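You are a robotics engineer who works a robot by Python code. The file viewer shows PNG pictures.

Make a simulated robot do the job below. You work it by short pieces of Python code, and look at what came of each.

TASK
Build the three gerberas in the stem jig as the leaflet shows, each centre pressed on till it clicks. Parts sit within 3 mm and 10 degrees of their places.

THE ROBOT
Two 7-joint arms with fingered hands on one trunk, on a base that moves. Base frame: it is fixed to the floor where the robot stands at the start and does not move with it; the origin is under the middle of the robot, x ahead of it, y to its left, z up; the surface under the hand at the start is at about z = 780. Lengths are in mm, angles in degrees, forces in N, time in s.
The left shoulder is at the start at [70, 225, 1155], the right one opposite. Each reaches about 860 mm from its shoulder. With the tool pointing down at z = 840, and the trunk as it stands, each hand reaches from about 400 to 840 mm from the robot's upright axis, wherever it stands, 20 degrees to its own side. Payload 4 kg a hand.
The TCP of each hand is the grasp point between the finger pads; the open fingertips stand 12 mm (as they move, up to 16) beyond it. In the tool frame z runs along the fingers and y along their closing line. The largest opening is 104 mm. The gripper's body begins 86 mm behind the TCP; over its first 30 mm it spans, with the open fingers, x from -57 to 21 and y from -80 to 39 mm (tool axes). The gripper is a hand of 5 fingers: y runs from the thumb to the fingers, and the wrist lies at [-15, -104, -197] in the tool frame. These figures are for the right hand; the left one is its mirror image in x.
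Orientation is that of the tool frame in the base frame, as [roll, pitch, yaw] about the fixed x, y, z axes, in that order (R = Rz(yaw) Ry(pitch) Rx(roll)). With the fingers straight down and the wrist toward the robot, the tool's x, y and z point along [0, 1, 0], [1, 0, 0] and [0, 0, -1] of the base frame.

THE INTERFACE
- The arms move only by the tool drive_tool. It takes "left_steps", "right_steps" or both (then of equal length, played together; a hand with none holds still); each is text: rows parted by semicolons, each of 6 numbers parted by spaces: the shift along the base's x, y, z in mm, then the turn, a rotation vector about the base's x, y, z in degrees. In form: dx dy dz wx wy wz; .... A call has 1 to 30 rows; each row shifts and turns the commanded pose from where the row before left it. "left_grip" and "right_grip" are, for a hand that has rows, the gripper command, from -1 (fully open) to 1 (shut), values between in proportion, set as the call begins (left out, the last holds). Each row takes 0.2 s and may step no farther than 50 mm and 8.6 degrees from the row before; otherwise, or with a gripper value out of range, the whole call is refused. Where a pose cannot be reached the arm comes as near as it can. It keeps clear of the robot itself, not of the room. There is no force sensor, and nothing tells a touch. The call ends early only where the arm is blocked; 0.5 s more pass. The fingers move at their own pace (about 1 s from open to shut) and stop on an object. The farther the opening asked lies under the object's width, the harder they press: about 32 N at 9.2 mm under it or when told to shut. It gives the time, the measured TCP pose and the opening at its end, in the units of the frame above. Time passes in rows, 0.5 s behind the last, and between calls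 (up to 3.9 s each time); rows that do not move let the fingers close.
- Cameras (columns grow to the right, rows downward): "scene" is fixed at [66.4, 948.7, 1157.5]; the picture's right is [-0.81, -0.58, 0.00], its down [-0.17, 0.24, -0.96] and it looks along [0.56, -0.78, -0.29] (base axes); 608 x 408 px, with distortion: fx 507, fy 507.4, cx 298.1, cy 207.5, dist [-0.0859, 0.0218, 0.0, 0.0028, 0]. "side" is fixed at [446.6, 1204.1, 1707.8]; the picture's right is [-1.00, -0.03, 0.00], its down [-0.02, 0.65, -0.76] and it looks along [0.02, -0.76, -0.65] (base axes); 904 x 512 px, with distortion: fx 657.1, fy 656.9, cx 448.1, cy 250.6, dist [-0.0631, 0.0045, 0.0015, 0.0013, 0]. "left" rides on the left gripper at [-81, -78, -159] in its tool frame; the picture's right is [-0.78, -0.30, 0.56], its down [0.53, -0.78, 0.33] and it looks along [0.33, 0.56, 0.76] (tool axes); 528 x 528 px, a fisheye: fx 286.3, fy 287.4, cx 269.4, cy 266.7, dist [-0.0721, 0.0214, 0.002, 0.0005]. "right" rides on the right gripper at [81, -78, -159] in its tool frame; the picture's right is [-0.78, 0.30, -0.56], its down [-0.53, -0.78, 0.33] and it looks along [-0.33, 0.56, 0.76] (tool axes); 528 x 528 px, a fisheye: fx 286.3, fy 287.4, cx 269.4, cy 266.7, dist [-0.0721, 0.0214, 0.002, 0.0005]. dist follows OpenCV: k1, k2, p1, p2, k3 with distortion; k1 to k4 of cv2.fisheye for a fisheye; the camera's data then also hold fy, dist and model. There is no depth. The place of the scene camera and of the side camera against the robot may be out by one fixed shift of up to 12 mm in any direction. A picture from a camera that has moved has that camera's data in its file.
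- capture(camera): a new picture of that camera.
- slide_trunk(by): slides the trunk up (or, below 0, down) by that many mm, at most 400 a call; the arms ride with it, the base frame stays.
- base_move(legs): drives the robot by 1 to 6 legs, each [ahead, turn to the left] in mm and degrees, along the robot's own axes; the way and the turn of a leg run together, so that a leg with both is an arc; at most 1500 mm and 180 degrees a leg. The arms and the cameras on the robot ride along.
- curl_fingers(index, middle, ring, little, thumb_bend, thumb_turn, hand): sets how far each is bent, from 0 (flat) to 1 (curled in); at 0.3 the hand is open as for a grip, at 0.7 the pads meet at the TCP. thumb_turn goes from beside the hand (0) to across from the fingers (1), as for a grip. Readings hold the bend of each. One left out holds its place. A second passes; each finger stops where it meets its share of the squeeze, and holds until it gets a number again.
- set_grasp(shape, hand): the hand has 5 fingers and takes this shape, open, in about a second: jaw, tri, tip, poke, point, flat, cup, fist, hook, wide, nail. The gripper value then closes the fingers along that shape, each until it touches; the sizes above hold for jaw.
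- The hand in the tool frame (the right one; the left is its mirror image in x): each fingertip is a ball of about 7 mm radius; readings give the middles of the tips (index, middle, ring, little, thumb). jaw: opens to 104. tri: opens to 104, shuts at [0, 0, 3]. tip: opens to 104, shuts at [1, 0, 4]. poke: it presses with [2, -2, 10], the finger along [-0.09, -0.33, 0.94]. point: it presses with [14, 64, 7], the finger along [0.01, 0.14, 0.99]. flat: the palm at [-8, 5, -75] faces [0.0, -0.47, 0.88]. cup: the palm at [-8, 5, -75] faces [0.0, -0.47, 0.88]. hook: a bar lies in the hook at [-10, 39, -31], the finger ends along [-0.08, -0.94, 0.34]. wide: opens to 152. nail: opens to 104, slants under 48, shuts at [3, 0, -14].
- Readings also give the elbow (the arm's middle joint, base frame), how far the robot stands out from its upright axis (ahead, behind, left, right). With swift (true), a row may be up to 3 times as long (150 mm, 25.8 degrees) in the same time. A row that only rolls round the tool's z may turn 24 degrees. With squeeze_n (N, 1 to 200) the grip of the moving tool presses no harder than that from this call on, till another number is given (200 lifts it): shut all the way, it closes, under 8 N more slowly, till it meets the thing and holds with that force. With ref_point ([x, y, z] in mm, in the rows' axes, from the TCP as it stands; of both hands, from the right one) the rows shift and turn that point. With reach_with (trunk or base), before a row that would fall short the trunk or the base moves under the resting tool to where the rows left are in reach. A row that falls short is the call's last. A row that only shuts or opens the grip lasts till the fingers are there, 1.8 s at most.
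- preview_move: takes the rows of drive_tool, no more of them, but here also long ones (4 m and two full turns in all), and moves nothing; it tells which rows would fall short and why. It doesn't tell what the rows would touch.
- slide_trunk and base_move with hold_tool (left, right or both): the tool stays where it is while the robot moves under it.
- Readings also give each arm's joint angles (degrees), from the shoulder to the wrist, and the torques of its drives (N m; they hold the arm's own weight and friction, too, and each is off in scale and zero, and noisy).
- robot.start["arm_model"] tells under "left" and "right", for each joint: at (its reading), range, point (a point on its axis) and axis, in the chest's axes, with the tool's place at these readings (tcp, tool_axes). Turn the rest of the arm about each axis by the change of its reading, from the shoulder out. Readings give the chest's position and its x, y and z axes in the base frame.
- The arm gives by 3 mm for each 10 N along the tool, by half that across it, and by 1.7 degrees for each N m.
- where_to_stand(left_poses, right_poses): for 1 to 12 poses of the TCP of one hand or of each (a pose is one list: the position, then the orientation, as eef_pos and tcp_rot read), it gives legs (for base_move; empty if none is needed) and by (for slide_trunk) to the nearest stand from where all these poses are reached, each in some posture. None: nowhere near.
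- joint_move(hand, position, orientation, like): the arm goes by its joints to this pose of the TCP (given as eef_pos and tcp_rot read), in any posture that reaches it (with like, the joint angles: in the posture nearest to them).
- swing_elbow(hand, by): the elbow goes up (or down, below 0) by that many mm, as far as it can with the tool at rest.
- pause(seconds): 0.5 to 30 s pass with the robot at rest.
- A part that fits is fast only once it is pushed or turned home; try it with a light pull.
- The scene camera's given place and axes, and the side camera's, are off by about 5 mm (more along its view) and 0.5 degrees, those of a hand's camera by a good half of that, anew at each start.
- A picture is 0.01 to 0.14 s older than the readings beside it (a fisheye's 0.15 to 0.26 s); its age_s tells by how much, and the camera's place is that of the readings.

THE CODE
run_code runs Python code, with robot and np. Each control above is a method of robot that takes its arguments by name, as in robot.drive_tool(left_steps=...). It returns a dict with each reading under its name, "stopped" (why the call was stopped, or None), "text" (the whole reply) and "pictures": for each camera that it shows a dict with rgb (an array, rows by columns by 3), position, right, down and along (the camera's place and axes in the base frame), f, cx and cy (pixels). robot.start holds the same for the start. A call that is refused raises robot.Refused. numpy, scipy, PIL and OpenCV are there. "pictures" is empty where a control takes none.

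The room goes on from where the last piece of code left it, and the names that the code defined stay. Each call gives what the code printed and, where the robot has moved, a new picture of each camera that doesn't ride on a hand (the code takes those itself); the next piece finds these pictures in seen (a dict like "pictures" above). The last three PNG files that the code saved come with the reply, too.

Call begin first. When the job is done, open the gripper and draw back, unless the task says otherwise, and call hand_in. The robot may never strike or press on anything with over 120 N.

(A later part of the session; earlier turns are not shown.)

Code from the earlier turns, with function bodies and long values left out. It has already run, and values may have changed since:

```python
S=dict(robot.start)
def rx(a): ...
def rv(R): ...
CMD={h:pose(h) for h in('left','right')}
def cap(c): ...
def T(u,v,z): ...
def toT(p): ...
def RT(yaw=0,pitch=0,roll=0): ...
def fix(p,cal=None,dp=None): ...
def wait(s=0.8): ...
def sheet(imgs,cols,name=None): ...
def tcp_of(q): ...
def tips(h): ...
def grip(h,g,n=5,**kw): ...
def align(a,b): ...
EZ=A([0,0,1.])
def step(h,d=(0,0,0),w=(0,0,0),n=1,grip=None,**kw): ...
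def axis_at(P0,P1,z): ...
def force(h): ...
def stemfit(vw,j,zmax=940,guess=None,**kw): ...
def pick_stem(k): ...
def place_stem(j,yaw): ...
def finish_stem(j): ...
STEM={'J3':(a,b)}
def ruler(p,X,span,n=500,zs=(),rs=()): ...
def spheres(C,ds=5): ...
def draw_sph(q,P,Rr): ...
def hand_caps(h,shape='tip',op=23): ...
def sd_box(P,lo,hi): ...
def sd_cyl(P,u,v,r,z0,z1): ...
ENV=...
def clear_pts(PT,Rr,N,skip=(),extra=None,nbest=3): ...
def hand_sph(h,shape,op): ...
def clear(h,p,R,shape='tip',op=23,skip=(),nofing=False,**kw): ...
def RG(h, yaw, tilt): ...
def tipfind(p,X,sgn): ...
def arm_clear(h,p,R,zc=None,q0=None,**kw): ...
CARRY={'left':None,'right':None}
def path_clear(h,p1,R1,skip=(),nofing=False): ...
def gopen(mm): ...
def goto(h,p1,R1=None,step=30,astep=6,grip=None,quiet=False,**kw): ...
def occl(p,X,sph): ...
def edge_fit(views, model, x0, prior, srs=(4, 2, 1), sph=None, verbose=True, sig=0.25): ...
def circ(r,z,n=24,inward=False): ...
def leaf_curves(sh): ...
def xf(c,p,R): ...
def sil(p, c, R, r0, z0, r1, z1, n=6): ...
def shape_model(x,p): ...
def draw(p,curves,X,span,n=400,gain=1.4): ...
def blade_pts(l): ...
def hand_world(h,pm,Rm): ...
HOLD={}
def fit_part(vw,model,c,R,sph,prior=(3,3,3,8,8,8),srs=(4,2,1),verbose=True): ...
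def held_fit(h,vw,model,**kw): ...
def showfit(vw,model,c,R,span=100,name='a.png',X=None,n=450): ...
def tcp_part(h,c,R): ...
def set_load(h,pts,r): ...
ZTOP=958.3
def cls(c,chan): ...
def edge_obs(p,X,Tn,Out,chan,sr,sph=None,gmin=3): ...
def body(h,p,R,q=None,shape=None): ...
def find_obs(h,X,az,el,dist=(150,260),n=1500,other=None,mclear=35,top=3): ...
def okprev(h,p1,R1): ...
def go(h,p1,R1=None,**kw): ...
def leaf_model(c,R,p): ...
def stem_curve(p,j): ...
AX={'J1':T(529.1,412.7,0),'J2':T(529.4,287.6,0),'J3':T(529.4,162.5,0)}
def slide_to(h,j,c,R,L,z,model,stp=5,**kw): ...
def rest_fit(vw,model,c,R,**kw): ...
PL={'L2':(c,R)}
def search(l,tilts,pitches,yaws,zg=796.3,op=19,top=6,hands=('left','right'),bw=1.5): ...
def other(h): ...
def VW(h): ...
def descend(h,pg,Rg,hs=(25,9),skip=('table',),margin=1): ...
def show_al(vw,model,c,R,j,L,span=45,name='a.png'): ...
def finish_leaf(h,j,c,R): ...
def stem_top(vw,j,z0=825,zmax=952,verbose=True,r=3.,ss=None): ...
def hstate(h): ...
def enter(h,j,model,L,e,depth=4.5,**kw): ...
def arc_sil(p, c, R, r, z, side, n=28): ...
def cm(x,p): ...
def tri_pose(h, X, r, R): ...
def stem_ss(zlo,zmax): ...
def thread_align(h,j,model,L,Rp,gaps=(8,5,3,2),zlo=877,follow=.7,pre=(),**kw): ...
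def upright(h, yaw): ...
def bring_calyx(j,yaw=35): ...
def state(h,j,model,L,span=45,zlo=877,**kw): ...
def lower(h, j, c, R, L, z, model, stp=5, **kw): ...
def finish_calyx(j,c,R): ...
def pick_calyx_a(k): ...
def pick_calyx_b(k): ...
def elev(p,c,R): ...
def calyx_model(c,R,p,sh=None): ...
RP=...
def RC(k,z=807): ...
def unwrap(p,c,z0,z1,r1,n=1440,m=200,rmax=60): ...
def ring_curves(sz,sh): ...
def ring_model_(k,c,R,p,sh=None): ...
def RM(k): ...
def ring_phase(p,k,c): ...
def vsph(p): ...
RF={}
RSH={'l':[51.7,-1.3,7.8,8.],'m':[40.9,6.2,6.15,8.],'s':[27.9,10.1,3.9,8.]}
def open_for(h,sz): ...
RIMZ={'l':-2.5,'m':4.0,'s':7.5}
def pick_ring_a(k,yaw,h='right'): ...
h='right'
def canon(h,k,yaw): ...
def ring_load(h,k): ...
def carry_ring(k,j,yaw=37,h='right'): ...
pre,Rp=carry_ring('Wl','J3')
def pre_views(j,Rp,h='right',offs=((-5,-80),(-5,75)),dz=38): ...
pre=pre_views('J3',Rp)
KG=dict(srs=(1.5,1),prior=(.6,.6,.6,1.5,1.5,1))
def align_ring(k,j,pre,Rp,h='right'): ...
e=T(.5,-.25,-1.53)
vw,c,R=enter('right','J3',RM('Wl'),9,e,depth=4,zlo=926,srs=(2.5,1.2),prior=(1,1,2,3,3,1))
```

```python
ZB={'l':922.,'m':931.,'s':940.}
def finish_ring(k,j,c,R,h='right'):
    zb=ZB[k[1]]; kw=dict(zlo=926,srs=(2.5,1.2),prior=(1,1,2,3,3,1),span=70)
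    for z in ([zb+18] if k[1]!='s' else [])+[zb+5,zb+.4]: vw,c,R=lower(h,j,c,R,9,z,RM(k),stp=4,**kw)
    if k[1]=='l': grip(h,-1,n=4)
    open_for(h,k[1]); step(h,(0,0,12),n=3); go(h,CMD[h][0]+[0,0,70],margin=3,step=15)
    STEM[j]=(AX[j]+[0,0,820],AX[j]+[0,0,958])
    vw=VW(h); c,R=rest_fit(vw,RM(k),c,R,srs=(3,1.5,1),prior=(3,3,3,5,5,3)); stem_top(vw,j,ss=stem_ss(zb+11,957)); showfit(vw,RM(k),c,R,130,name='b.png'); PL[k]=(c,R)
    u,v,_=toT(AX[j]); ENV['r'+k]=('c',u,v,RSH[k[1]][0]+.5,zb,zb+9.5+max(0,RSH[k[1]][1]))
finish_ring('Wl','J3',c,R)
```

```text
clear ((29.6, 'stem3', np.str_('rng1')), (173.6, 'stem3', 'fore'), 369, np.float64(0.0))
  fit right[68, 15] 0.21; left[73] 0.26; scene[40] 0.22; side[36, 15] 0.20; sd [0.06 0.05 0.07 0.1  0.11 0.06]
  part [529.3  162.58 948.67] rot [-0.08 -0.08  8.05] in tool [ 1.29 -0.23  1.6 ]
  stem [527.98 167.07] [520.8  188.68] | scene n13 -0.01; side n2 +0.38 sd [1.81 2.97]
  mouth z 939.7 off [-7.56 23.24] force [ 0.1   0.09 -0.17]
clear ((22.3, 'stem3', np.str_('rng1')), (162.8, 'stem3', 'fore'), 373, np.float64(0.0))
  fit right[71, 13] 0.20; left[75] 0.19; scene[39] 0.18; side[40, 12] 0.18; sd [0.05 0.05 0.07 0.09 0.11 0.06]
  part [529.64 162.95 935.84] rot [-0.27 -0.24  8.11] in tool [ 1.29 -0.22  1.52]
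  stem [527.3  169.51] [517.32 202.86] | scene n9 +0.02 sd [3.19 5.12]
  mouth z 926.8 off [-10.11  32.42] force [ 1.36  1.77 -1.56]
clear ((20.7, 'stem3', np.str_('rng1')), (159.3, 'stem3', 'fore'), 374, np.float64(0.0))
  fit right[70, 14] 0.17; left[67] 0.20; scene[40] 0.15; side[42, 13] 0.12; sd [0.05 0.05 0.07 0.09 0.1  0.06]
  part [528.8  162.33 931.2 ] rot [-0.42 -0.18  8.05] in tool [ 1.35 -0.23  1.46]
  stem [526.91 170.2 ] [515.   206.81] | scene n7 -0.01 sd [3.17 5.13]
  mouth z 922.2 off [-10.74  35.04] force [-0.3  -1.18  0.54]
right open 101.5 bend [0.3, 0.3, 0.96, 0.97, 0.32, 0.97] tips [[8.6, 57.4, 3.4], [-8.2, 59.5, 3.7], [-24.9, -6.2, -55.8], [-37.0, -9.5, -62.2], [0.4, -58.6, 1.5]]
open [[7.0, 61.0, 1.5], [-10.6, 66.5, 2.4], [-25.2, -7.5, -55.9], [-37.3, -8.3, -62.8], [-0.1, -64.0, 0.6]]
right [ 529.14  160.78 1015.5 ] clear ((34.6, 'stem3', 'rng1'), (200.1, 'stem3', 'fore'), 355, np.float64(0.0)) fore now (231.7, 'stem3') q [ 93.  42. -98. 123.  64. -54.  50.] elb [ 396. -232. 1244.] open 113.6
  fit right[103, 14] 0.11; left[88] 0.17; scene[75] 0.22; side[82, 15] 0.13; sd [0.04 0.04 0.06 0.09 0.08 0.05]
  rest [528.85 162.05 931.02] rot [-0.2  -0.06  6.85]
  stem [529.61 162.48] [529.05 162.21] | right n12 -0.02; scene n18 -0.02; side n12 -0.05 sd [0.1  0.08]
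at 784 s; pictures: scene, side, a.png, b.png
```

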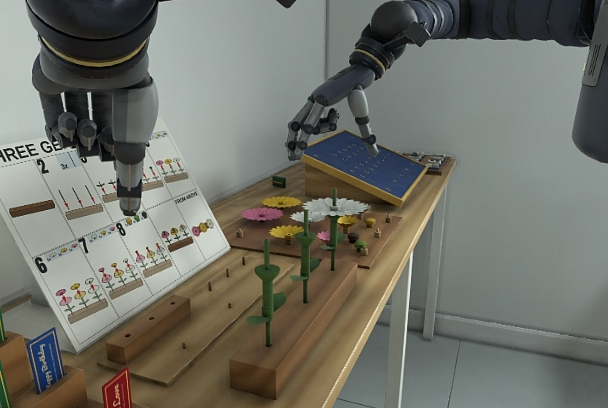

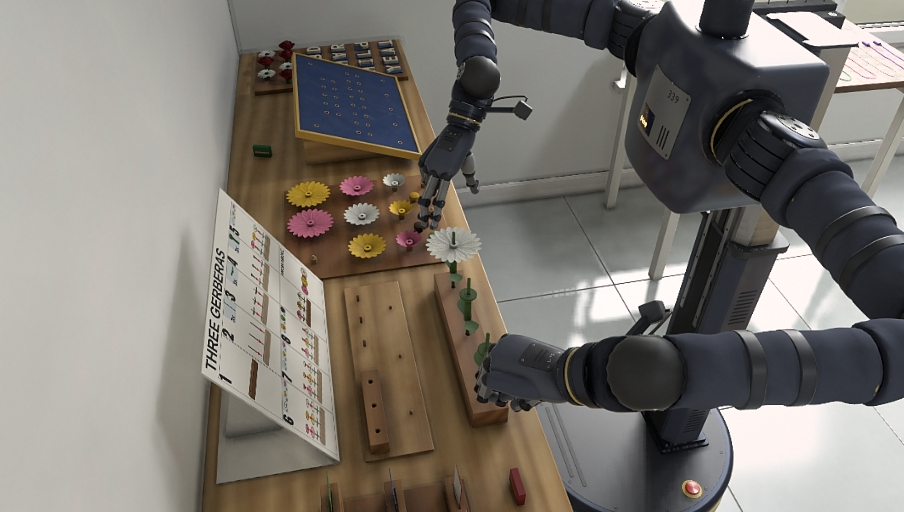

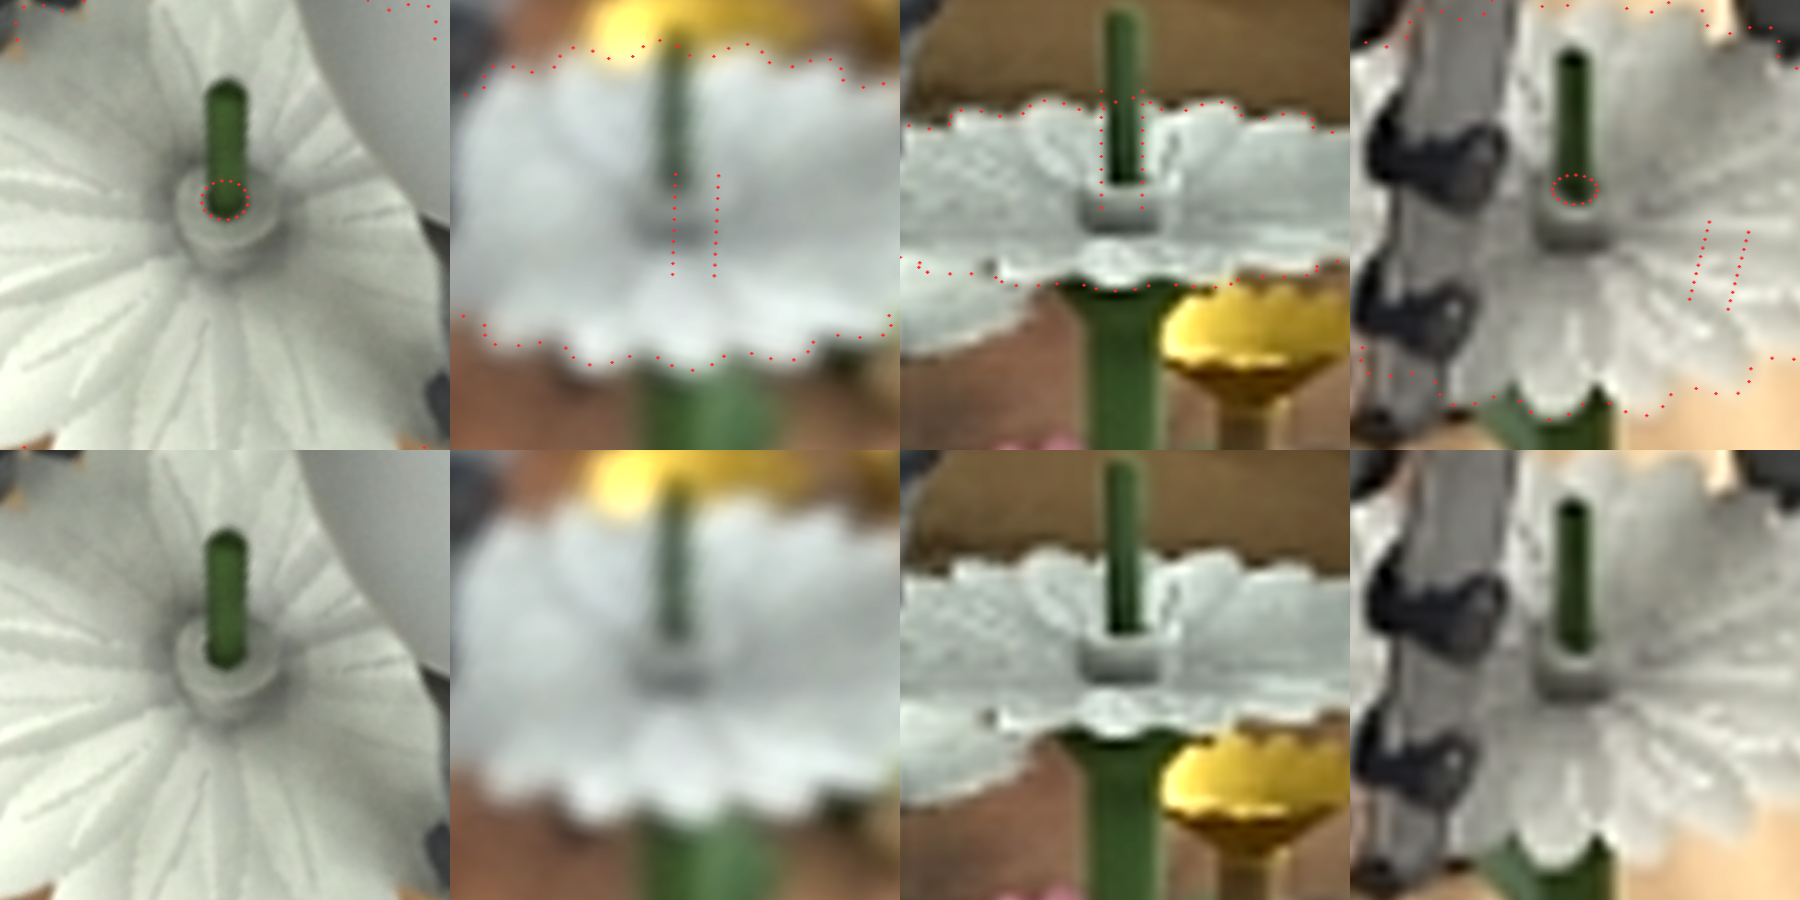

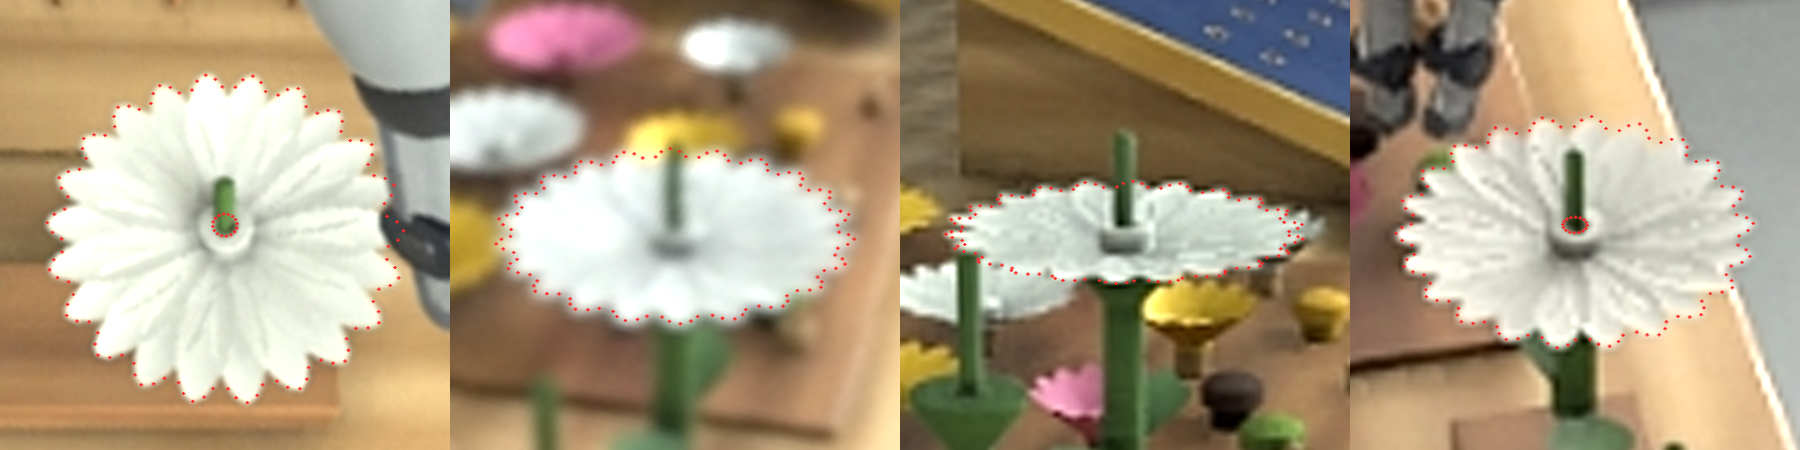

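```python
_state0=state
def state(h,j,model,L,span=45,zlo=877,**kw):
    if L!=9 or zlo<900: return _state0(h,j,model,L,span=span,zlo=zlo,**kw)
    vw=VW(h); pm,Rm,c,R=held_fit(h,vw,model,**kw); bot=c-R[:,2]*L
    if c[2]<949: stem_top(vw,j,ss=stem_ss(c[2]+2,957))
    print('  mouth',toT(bot),'force',force(h)); X=c-[0,0,L*.8]
    sheet([draw(p,model(c,R,p)+[stem_curve(p,j)],X,span,450) for p in vw]+[draw(p,[],X,span,450) for p in vw],4,'a.png')
    return vw,c,R
def to_tray(h='right',yaw=20):
    CARRY[h]=None; go(h,CMD[h][0]*[1,1,0]+[0,0,1040],step=20)
    go(h,T(680,-60,1030),RT(yaw),step=30)
    if S[h+'_shape']!='tri': grip(h,-1,n=3)
def pick_ring_b(k,h='right'):
    if k[1]=='l': grip(h,-1,n=3,squeeze_n=5)
    grip(h,gopen(2*RSH[k[1]][0]-24),n=6,squeeze_n=5); kw=dict(srs=(3,1.5,1),prior=(2,2,3,4,4,3))
    vw=VW(h); pm,Rm,c,R=held_fit(h,vw,RM(k),**kw); z0=HOLD[h][0][2]; showfit(vw,RM(k),c,R,RSH[k[1]][0]*2+60,name='a.png')
    if np.linalg.norm(rv(align(R[:,2],EZ)))>6 or abs(c[2]-807)>3: raise RuntimeError('moved on closing')
    step(h,(0,0,5),n=4); vw=VW(h); pm,Rm,c,R=held_fit(h,vw,RM(k),**kw); showfit(vw,RM(k),c,R,RSH[k[1]][0]*2+60,name='a.png')
    if abs(HOLD[h][0][2]-z0)>1.5 or np.linalg.norm(rv(align(R[:,2],EZ)))>7: raise RuntimeError('slipped')
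    step(h,(0,0,8),n=4); step(h,(0,0,20),n=4)
    vw=VW(h); pm,Rm,c,R=held_fit(h,vw,RM(k),**kw); showfit(vw,RM(k),c,R,RSH[k[1]][0]*2+60,name='a.png')
    if abs(HOLD[h][0][2]-z0)>2 or np.linalg.norm(rv(align(R[:,2],EZ)))>8: raise RuntimeError('slipped')
to_tray(yaw=0)
v0=pick_ring_a('Yl',-24.5)
```

```text
right [ 529.31  161.05 1038.7 ] clear ((79.7, 'stem3', 'mid2'), (254.4, 'stem3', 'fore'), 351, np.float64(0.0)) fore now (252.9, 'stem3') q [ 96.  42. -97. 123.  67. -55.  50.] elb [ 394. -233. 1259.] open 113.6
right [ 680.1   -58.97 1032.  ] clear ((91.0, 'stem3', 'idx2'), (258.4, 'stem3', 'fore'), 385, np.float64(0.0)) fore now (310.6, 'rWl') q [ 96.  54. -99. 101.  63. -60.  54.] elb [ 347. -281. 1254.] open 113.7
right open 99.4 bend [0.3, 0.3, 0.95, 0.96, 0.33, 0.97] tips [[8.8, 59.2, 2.4], [-9.0, 60.1, 4.6], [-25.2, -7.5, -55.9], [-37.3, -8.3, -62.8], [-0.5, -60.0, 2.1]]
right [ 794.32 -228.59  916.8 ] clear ((48.2, 'blue', 'mid2'), (193.6, 'blue', 'fore'), 555, np.float64(0.0)) fore now (191.8, 'blue') q [  82.   41. -100.   51.   68.  -46.   48.] elb [ 399. -224. 1193.] open 99.3
open [[6.8, 59.9, 2.3], [-10.2, 66.6, 4.1], [-25.2, -7.5, -55.9], [-37.3, -8.3, -62.8], [0.9, -63.1, -0.1]]
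right [ 796.19 -229.35  857.8 ] clear ((32.4, 'blue', 'lit0'), (144.2, 'blue', 'fore'), 694, np.float64(0.0)) fore now (144.3, 'blue') q [  76.   37. -101.   44.   67.  -39.   49.] elb [ 404. -212. 1166.] open 107.5
right [ 795.62 -230.45  829.1 ] clear ((19.3, 'Pm', 'thb2'), (122.2, 'blue', 'fore'), 699, np.float64(0.0)) fore now (121.4, 'blue') q [  72.   34. -100.   38.   68.  -36.   46.] elb [ 409. -196. 1145.] open 103.9
  servo [ 0.9   1.95 -0.83] [-0.05  0.33 -0.33] 0
  servo [ 0.5  -0.48  0.76] [-0.16 -0.5   0.2 ] 0
at grasp, off [ 0.5  -0.74  0.79] force [ 0.52  0.   -0.94]
ring in tool [ 0.47 -0.88  2.2 ] [[7.0, 61.6, 1.5], [-10.2, 66.6, 4.1], [-25.2, -7.5, -55.9], [-37.3, -8.3, -62.8], [0.9, -63.1, -0.1]]
at 798 s; pictures: scene, side, a.png
```

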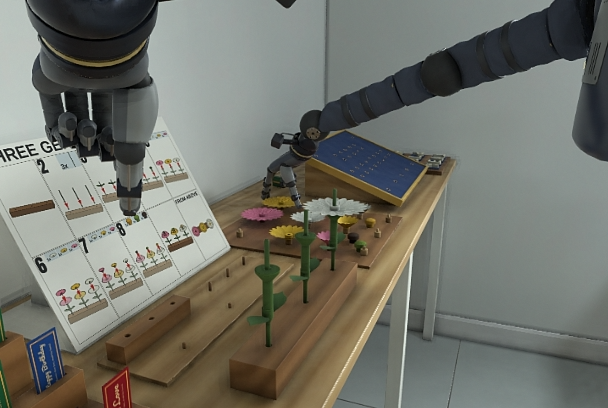

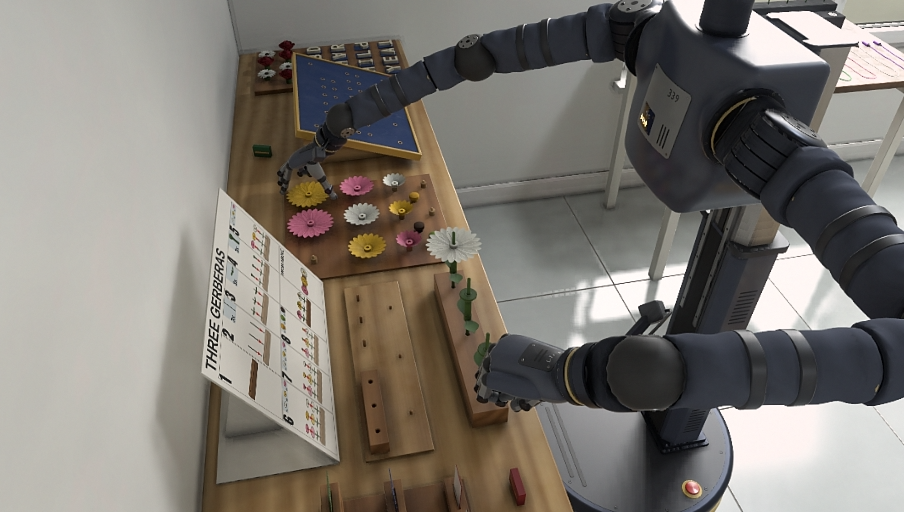

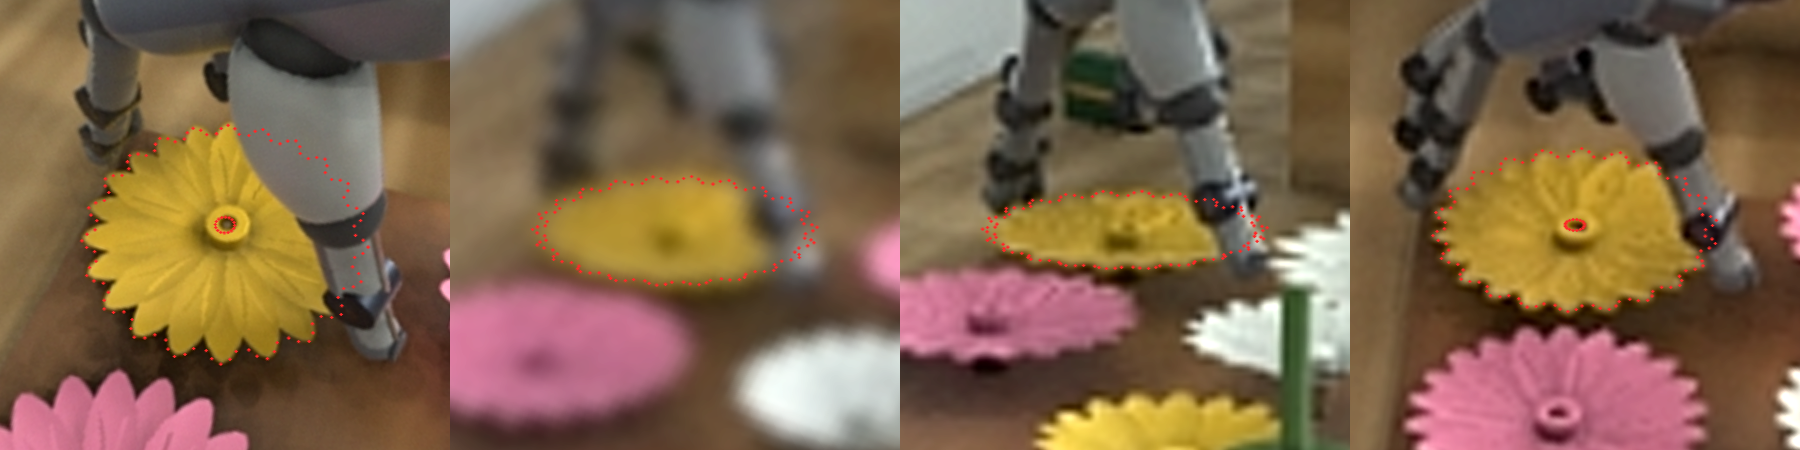

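```python
def centre_on(k,h='right',want=None):
    c,R=RF[k]; 
    for it in range(3):
        wait(.6); q=fix(cap(h)); pm,Rm=tcp_of(q)
        c2,R2=fit_part([q],RM(k),c,R,hand_world(h,pm,Rm),prior=(1,1,1,.1,.1,1),srs=(3,1.5,1),verbose=False)
        e=tri_pose(h,c2+[0,0,RIMZ[k[1]]],RSH[k[1]][0],Rm)-pm; print('  centre err',toT(e))
        HOLD[h]=(Rm.T@(c2-pm),Rm.T@R2)
        if np.abs(e).max()<.7 or it==2: break
        step(h,e*.8,n=2)
centre_on('Yl'); pick_ring_b('Yl')
```

```text
centre err [-1.06  0.27  0.03]
  centre err [-0.91 -0.39  0.02]
  centre err [0.22 0.24 0.34]
right open 98.9 bend [0.3, 0.3, 0.95, 0.96, 0.1, 0.97] tips [[9.1, 57.5, 3.0], [-9.4, 59.1, 3.5], [-25.2, -7.5, -55.9], [-37.3, -8.3, -62.8], [-0.3, -60.1, 1.1]]
right open 97.8 bend [0.31, 0.33, 1.0, 1.0, 0.33, 0.98] tips [[9.1, 56.9, 2.7], [-9.1, 55.7, 4.3], [-25.5, -5.7, -63.5], [-35.0, -6.4, -68.7], [0.7, -55.1, 3.3]]
  fit right[42, 16] 0.20; left[46] 0.22; scene[24] 0.20; side[39, 11] 0.27; sd [0.1  0.12 0.17 0.17 0.2  0.1 ]
  part [ 795.74 -229.95  806.81] rot [ 0.66  1.22 -3.35] in tool [-0.35 -0.22  2.46]
  fit right[55, 16] 0.16; left[44] 0.21; scene[22] 0.15; side[39, 11] 0.15; sd [0.08 0.08 0.14 0.14 0.16 0.07]
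  part [ 793.89 -227.84  811.21] rot [ 0.8   1.97 -3.35] in tool [ 0.08 -0.52  1.83]
  fit right[64, 16] 0.21; left[24] 0.19; scene[14] 0.25; side[45] 0.28; sd [0.09 0.09 0.19 0.16 0.2  0.07]
  part [ 793.53 -229.9   839.16] rot [-0.05  1.47 -2.59] in tool [-0.34 -0.14  3.11]
at 810 s; pictures: scene, side, a.png
```

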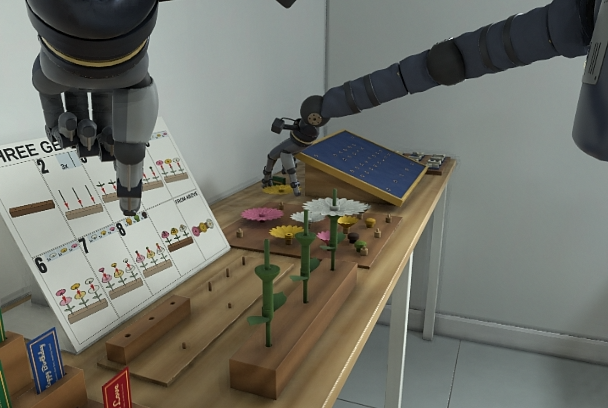

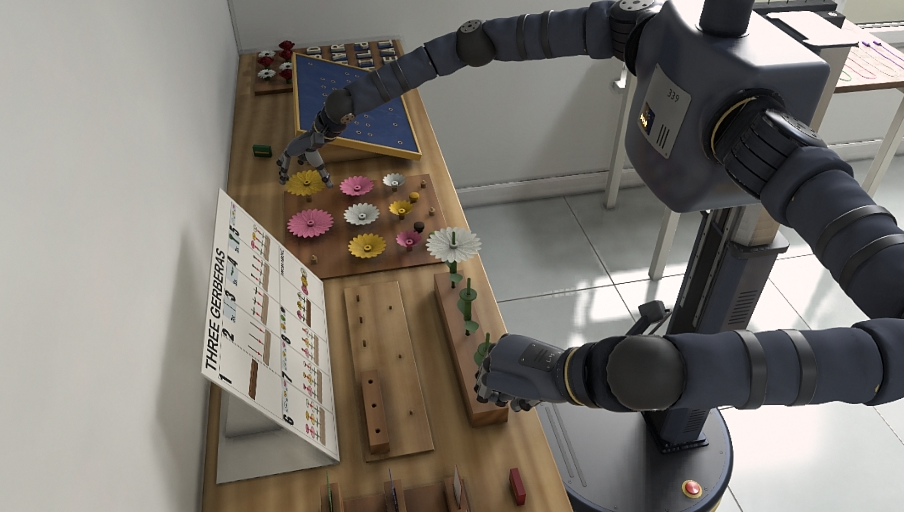

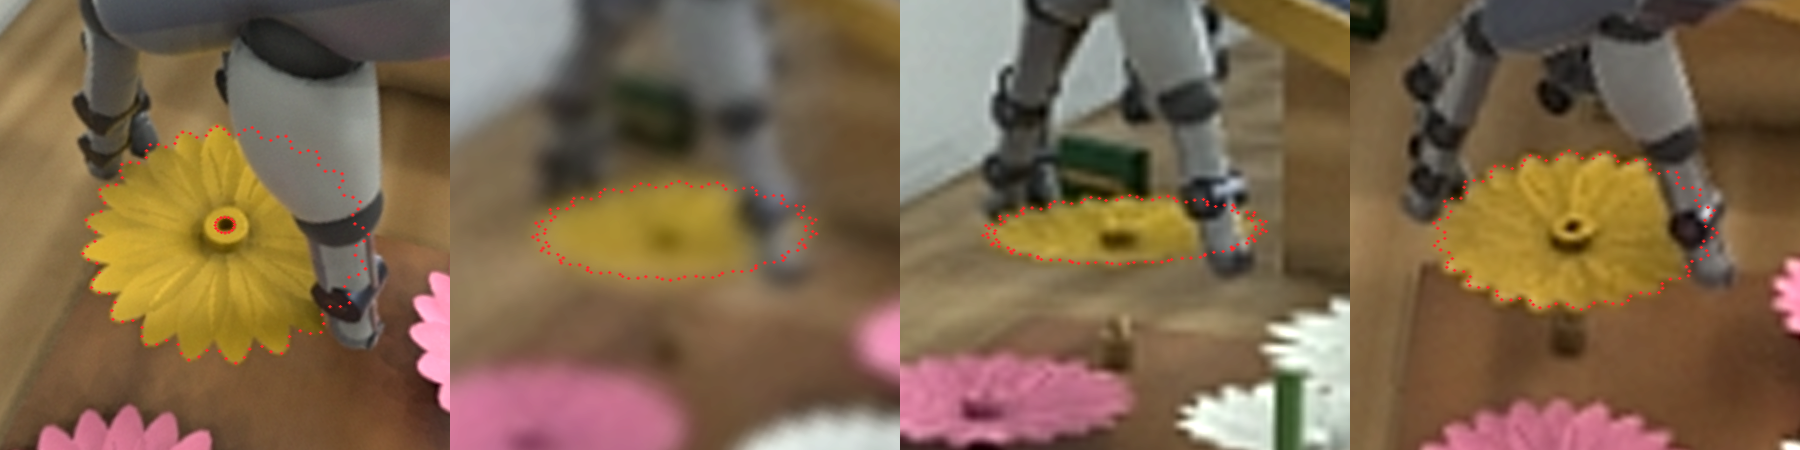

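```python
def hand_only(k,h='right'):
    wait(.6); q=fix(cap(h)); pm,Rm=tcp_of(q); c0,R0_=HOLD[h]
    c2,R2=fit_part([q],RM(k),pm+Rm@c0,Rm@R0_,hand_world(h,pm,Rm),prior=(3,3,3,4,4,3),srs=(3,1.5,1),verbose=False)
    print('  hand-only',Rm.T@(c2-pm),'axis',Rm.T@R2[:,2]); return Rm.T@(c2-pm)
a=hand_only('Yl'); wait(2); b=hand_only('Yl')
ENV.pop('Yl',None); ring_load('right','Yl')
go('right',T(770,-180,880),RT(-10),step=10,margin=3)
b=hand_only('Yl'); vw=VW(h); pm,Rm,c,R=held_fit(h,vw,RM('Yl'),srs=(3,1.5,1),prior=(2,2,3,4,4,3)); showfit(vw,RM('Yl'),c,R,163,name='a.png'); print(vw[0]['n'],tips(h).tolist())
```

```text
hand-only [-0.31 -1.48  3.24] axis [ 0.1   0.03 -1.  ]
  hand-only [-0.21 -1.59  3.03] axis [ 0.1   0.03 -0.99]
right [ 770.52 -180.24  880.2 ] clear ((30.5, 'Pl', 'load'), (154.1, 'blue', 'fore'), 649, np.float64(0.0)) fore now (175.8, 'blue') q [  80.   45. -102.   62.   68.  -39.   43.] elb [ 381. -244. 1186.] open 97.6
  hand-only [-0.04 -0.41  3.03] axis [ 0.07  0.02 -1.  ]
  fit right[63, 16] 0.22; left[36] 0.21; scene[25] 0.25; side[36, 11] 0.24; sd [0.11 0.07 0.17 0.19 0.19 0.08]
  part [ 768.64 -180.83  877.97] rot [-2.31  2.5  11.71] in tool [-0.04 -0.71  2.62]
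1 [[9.0, 56.3, 2.9], [-8.9, 54.8, 4.8], [-25.9, -5.3, -63.8], [-35.0, -6.4, -68.7], [-1.1, -55.9, 2.5]]
at 816 s; pictures: scene, side, a.png
```

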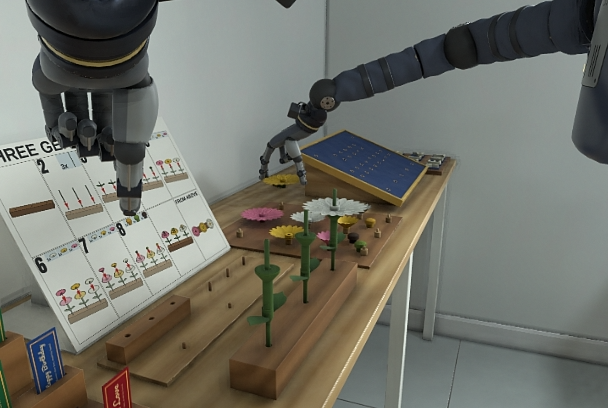

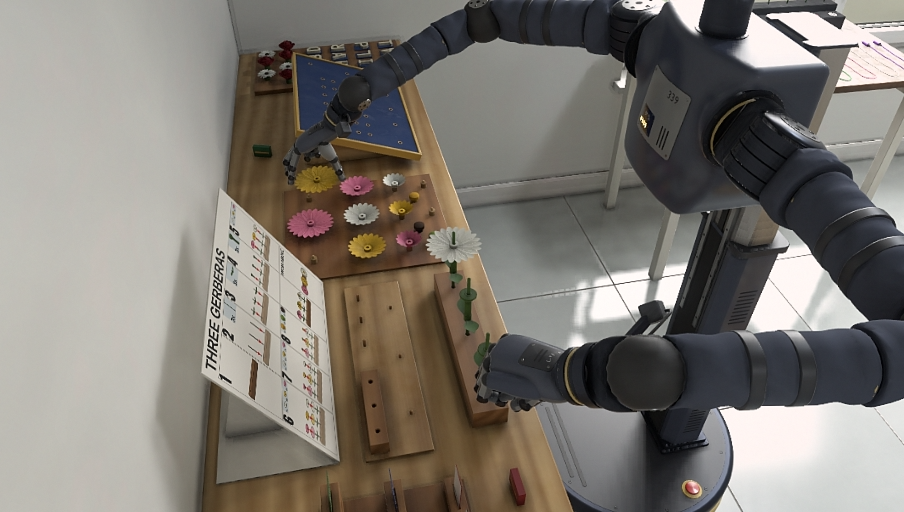

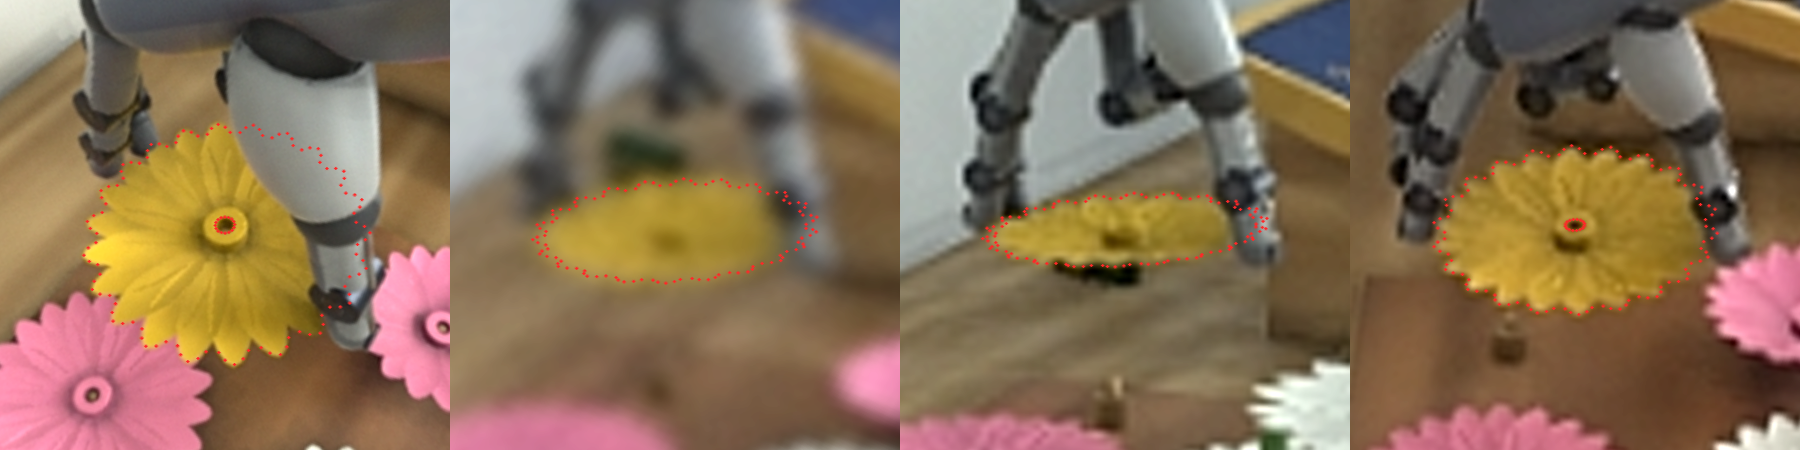

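```python
def carry_ring(k,j,yaw=37,h='right',offs=((-5,-80),)):
    ENV.pop(k,None); ENV['peg'+k]=('c',*RP[k],7,786,806); ring_load(h,k); Rp=canon(h,k,yaw)
    p=toT(CMD[h][0]); go(h,T(min(p[0],740),min(p[1],-20) if p[0]>740 else p[1],920),step=10,margin=3)
    go(h,T(min(max(p[0],620),690),max(p[1],-60),1020),tcp_part(h,STEM[j][1],Rp)[1],step=15)
    kw=dict(srs=(3,1.5,1),prior=(2,2,3,4,4,3)); held_fit(h,VW(h),RM(k),**kw); Rp=canon(h,k,yaw); ring_load(h,k)
    go(h,*tcp_part(h,AX[j]+T(-5,-80,1020),Rp),step=15)
    STEM[j]=(AX[j]+[0,0,820],AX[j]+[0,0,958]); out=[]; zlo=ZB[k[1]]+3
    for du,dv in offs:
        go(h,*tcp_part(h,AX[j]+T(du,dv,996),Rp),step=15); vw=VW(h); stem_top(vw,j,ss=stem_ss(zlo,957)); out+=[vw[0]]
    held_fit(h,vw,RM(k),**kw); Rp=canon(h,k,yaw); ring_load(h,k)
    out+=vw[2:]; stem_top(out,j,ss=stem_ss(zlo,957))
    sheet([draw(p,[stem_curve(p,j)],STEM[j][1]-[0,0,12],60,450) for p in out],4,'b.png'); return out,Rp
def align_ring(k,j,pre,Rp,h='right'):
    go(h,*tcp_part(h,STEM[j][1]+[0,0,9+26],Rp),step=12,skip=('stem'+j[1],))
    go(h,*tcp_part(h,STEM[j][1]+[0,0,9+13],Rp),step=12,skip=('stem'+j[1],),margin=5)
    vw,c,R,e=thread_align(h,j,RM(k),9,Rp,zlo=ZB[k[1]]+3,pre=pre,**KG); 
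    X=c-R[:,2]*9; sp=RSH[k[1]][0]*2+25; ef=axis_at(*STEM[j],ZTOP)-X; e=(e+ef)/2
    sheet([draw(p,RM(k)(c,R,p)+[stem_curve(p,j)],X,sp,450) for p in vw]+[draw(p,[xf(circ(3.5,0,12),c,R),xf(circ(8,0,16),c,R),stem_curve(p,j)],X,45,450) for p in vw],4,'a.png'); print(toT(e),[v.get('n') for v in vw])
    return vw,c,R,e
pre,Rp=carry_ring('Yl','J2')
vw,c,R,e=align_ring('Yl','J2',pre,Rp)
```

```text
right [ 739.41 -180.42  921.7 ] clear ((67.1, 'Pl', 'load'), (194.1, 'blue', 'fore'), 643, np.float64(0.0)) fore now (207.9, 'blue') q [  84.   52. -102.   76.   63.  -45.   48.] elb [ 353. -275. 1205.] open 96.9
right [ 690.63  -59.26 1019.4 ] clear ((95.1, 'blue', 'load'), (227.7, 'blue', 'fore'), 602, np.float64(0.0)) fore now (281.7, 'blue') q [ 90.  56. -94.  87.  98. -48.  -7.] elb [ 339. -285. 1234.] open 96.9
  fit right[66, 15] 0.21; left[9] 0.44; scene[25] 0.13; side[36] 0.12; sd [0.08 0.05 0.09 0.12 0.13 0.07]
  part [ 689.6   -59.89 1015.87] rot [-1.8  -0.62 57.81] in tool [-0.56 -0.12  3.58]
right [ 522.8   207.28 1023.4 ] clear ((51.0, 'stem3', 'load'), (229.1, 'stem3', 'fore'), 315, np.float64(0.0)) fore now (229.2, 'stem3') q [ 93.  33. -97. 122.  58. -60.  65.] elb [ 425. -190. 1248.] open 93.7
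right [524.11 207.17 998.5 ] clear ((30.2, 'stem3', 'load'), (206.4, 'stem3', 'fore'), 318, np.float64(0.0)) fore now (205.4, 'stem3') q [ 90.  33. -98. 122.  54. -59.  66.] elb [ 427. -187. 1230.] open 95.4
  stem [529.52 287.65] [529.31 286.83] | right n15 -0.01; left n4 -0.38; scene n23 -0.09; side n17 +0.03 sd [0.07 0.1 ]
  fit right[67, 14] 0.23; left[17] 0.43; scene[23] 0.65; side[26, 16] 0.14; sd [0.09 0.06 0.13 0.16 0.18 0.08]
  part [523.29 206.82 996.48] rot [ 1.44  0.32 57.07] in tool [ 0.04 -1.13  2.48]
  stem [529.52 287.64] [529.26 286.79] | right n15 -0.04; scene n23 -0.11; side n17 -0.01 sd [0.07 0.1 ]
right [530.21 288.1  996.2 ] clear ((29.9, 'stem3', 'load'), (200.6, 'stem3', 'fore'), 240, np.float64(0.0)) fore now (201.2, 'stem3') q [ 89.  17. -97. 112.  52. -63.  70.] elb [ 458. -106. 1226.] open 95.4
right [528.96 287.17 982.7 ] clear ((47.8, 'rWl', 'load'), (188.9, 'stem3', 'fore'), 242, np.float64(0.0)) fore now (189.0, 'stem3') q [ 87.  17. -98. 111.  50. -63.  70.] elb [ 461. -102. 1218.] open 95.4
  fit right[67, 14] 0.19; left[36] 0.33; scene[28] 0.18; side[22, 16] 0.18; sd [0.07 0.05 0.09 0.11 0.12 0.07]
  part [528.78 287.01 980.27] rot [-1.07  0.01 57.62] in tool [-0.1  -0.88  2.83]
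  stem [529.57 287.61] [529.25 286.78] | left n2 -0.35; scene n21 -0.07; side n1 +0.24; right n15 -0.01; scene n23 -0.06; side n16 -0.02 sd [0.06 0.09]
  MOUTH err [  0.39  -0.09 -12.97] turn [ 1.15  0.4  -0.35]
  fit right[67, 14] 0.18; left[31] 0.48; scene[24] 0.17; side[25, 16] 0.12; sd [0.06 0.05 0.09 0.11 0.12 0.06]
  part [529.55 286.86 974.76] rot [-0.91 -0.01 57.72] in tool [ 0.   -0.94  2.55]
  stem [529.51 287.77] [529.25 286.75] | scene n21 -0.08; side n2 +1.44; right n14 -0.02; scene n22 -0.08; side n16 -0.03 sd [0.06 0.09]
  MOUTH err [-0.37  0.01 -7.47] turn [ 1.06  0.35 -0.45]
  fit right[66, 14] 0.17; left[31] 0.31; scene[24] 0.19; side[24, 16] 0.13; sd [0.06 0.05 0.08 0.11 0.11 0.06]
  part [529.73 287.2  973.12] rot [-0.84 -0.05 57.72] in tool [ 0.02 -1.    2.41]
  stem [529.5  287.76] [529.25 286.75] | scene n19 -0.07; side n2 +1.08; right n14 -0.02; scene n22 -0.08; side n16 -0.03 sd [0.06 0.09]
  MOUTH err [-0.55 -0.34 -5.82] turn [ 0.97  0.35 -0.45]
  fit right[68, 13] 0.22; left[25] 0.44; scene[25] 0.16; side[23, 16] 0.16; sd [0.06 0.05 0.09 0.12 0.12 0.07]
  part [529.35 286.67 970.18] rot [-0.84 -0.1  57.67] in tool [-0.03 -0.88  2.73]
  stem [529.52 287.78] [529.23 286.73] | left n1 -0.63; scene n19 -0.04; side n2 +1.13; right n14 -0.03; scene n22 -0.06; side n16 -0.04 sd [0.07 0.1 ]
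  MOUTH err [-0.19  0.17 -2.88] turn [ 0.96  0.38 -0.4 ]
  fit right[67, 13] 0.24; left[23] 0.54; scene[48] 0.16; side[25, 16] 0.19; sd [0.06 0.05 0.07 0.1  0.11 0.07]
  part [529.22 286.94 969.05] rot [-0.56  0.16 57.69] in tool [ 0.1  -1.13  2.14]
  stem [529.48 287.79] [529.25 286.75] | scene n16 -0.05; side n3 +0.63; right n14 -0.02; scene n22 -0.09; side n16 -0.03 sd [0.07 0.1 ]
  MOUTH err [ 0.02 -0.1  -1.76] turn [ 0.85  0.06 -0.41]
[ 0.01 -0.06 -1.76] [24, 24, None, None]
at 836 s; pictures: scene, side, b.png, a.png
```

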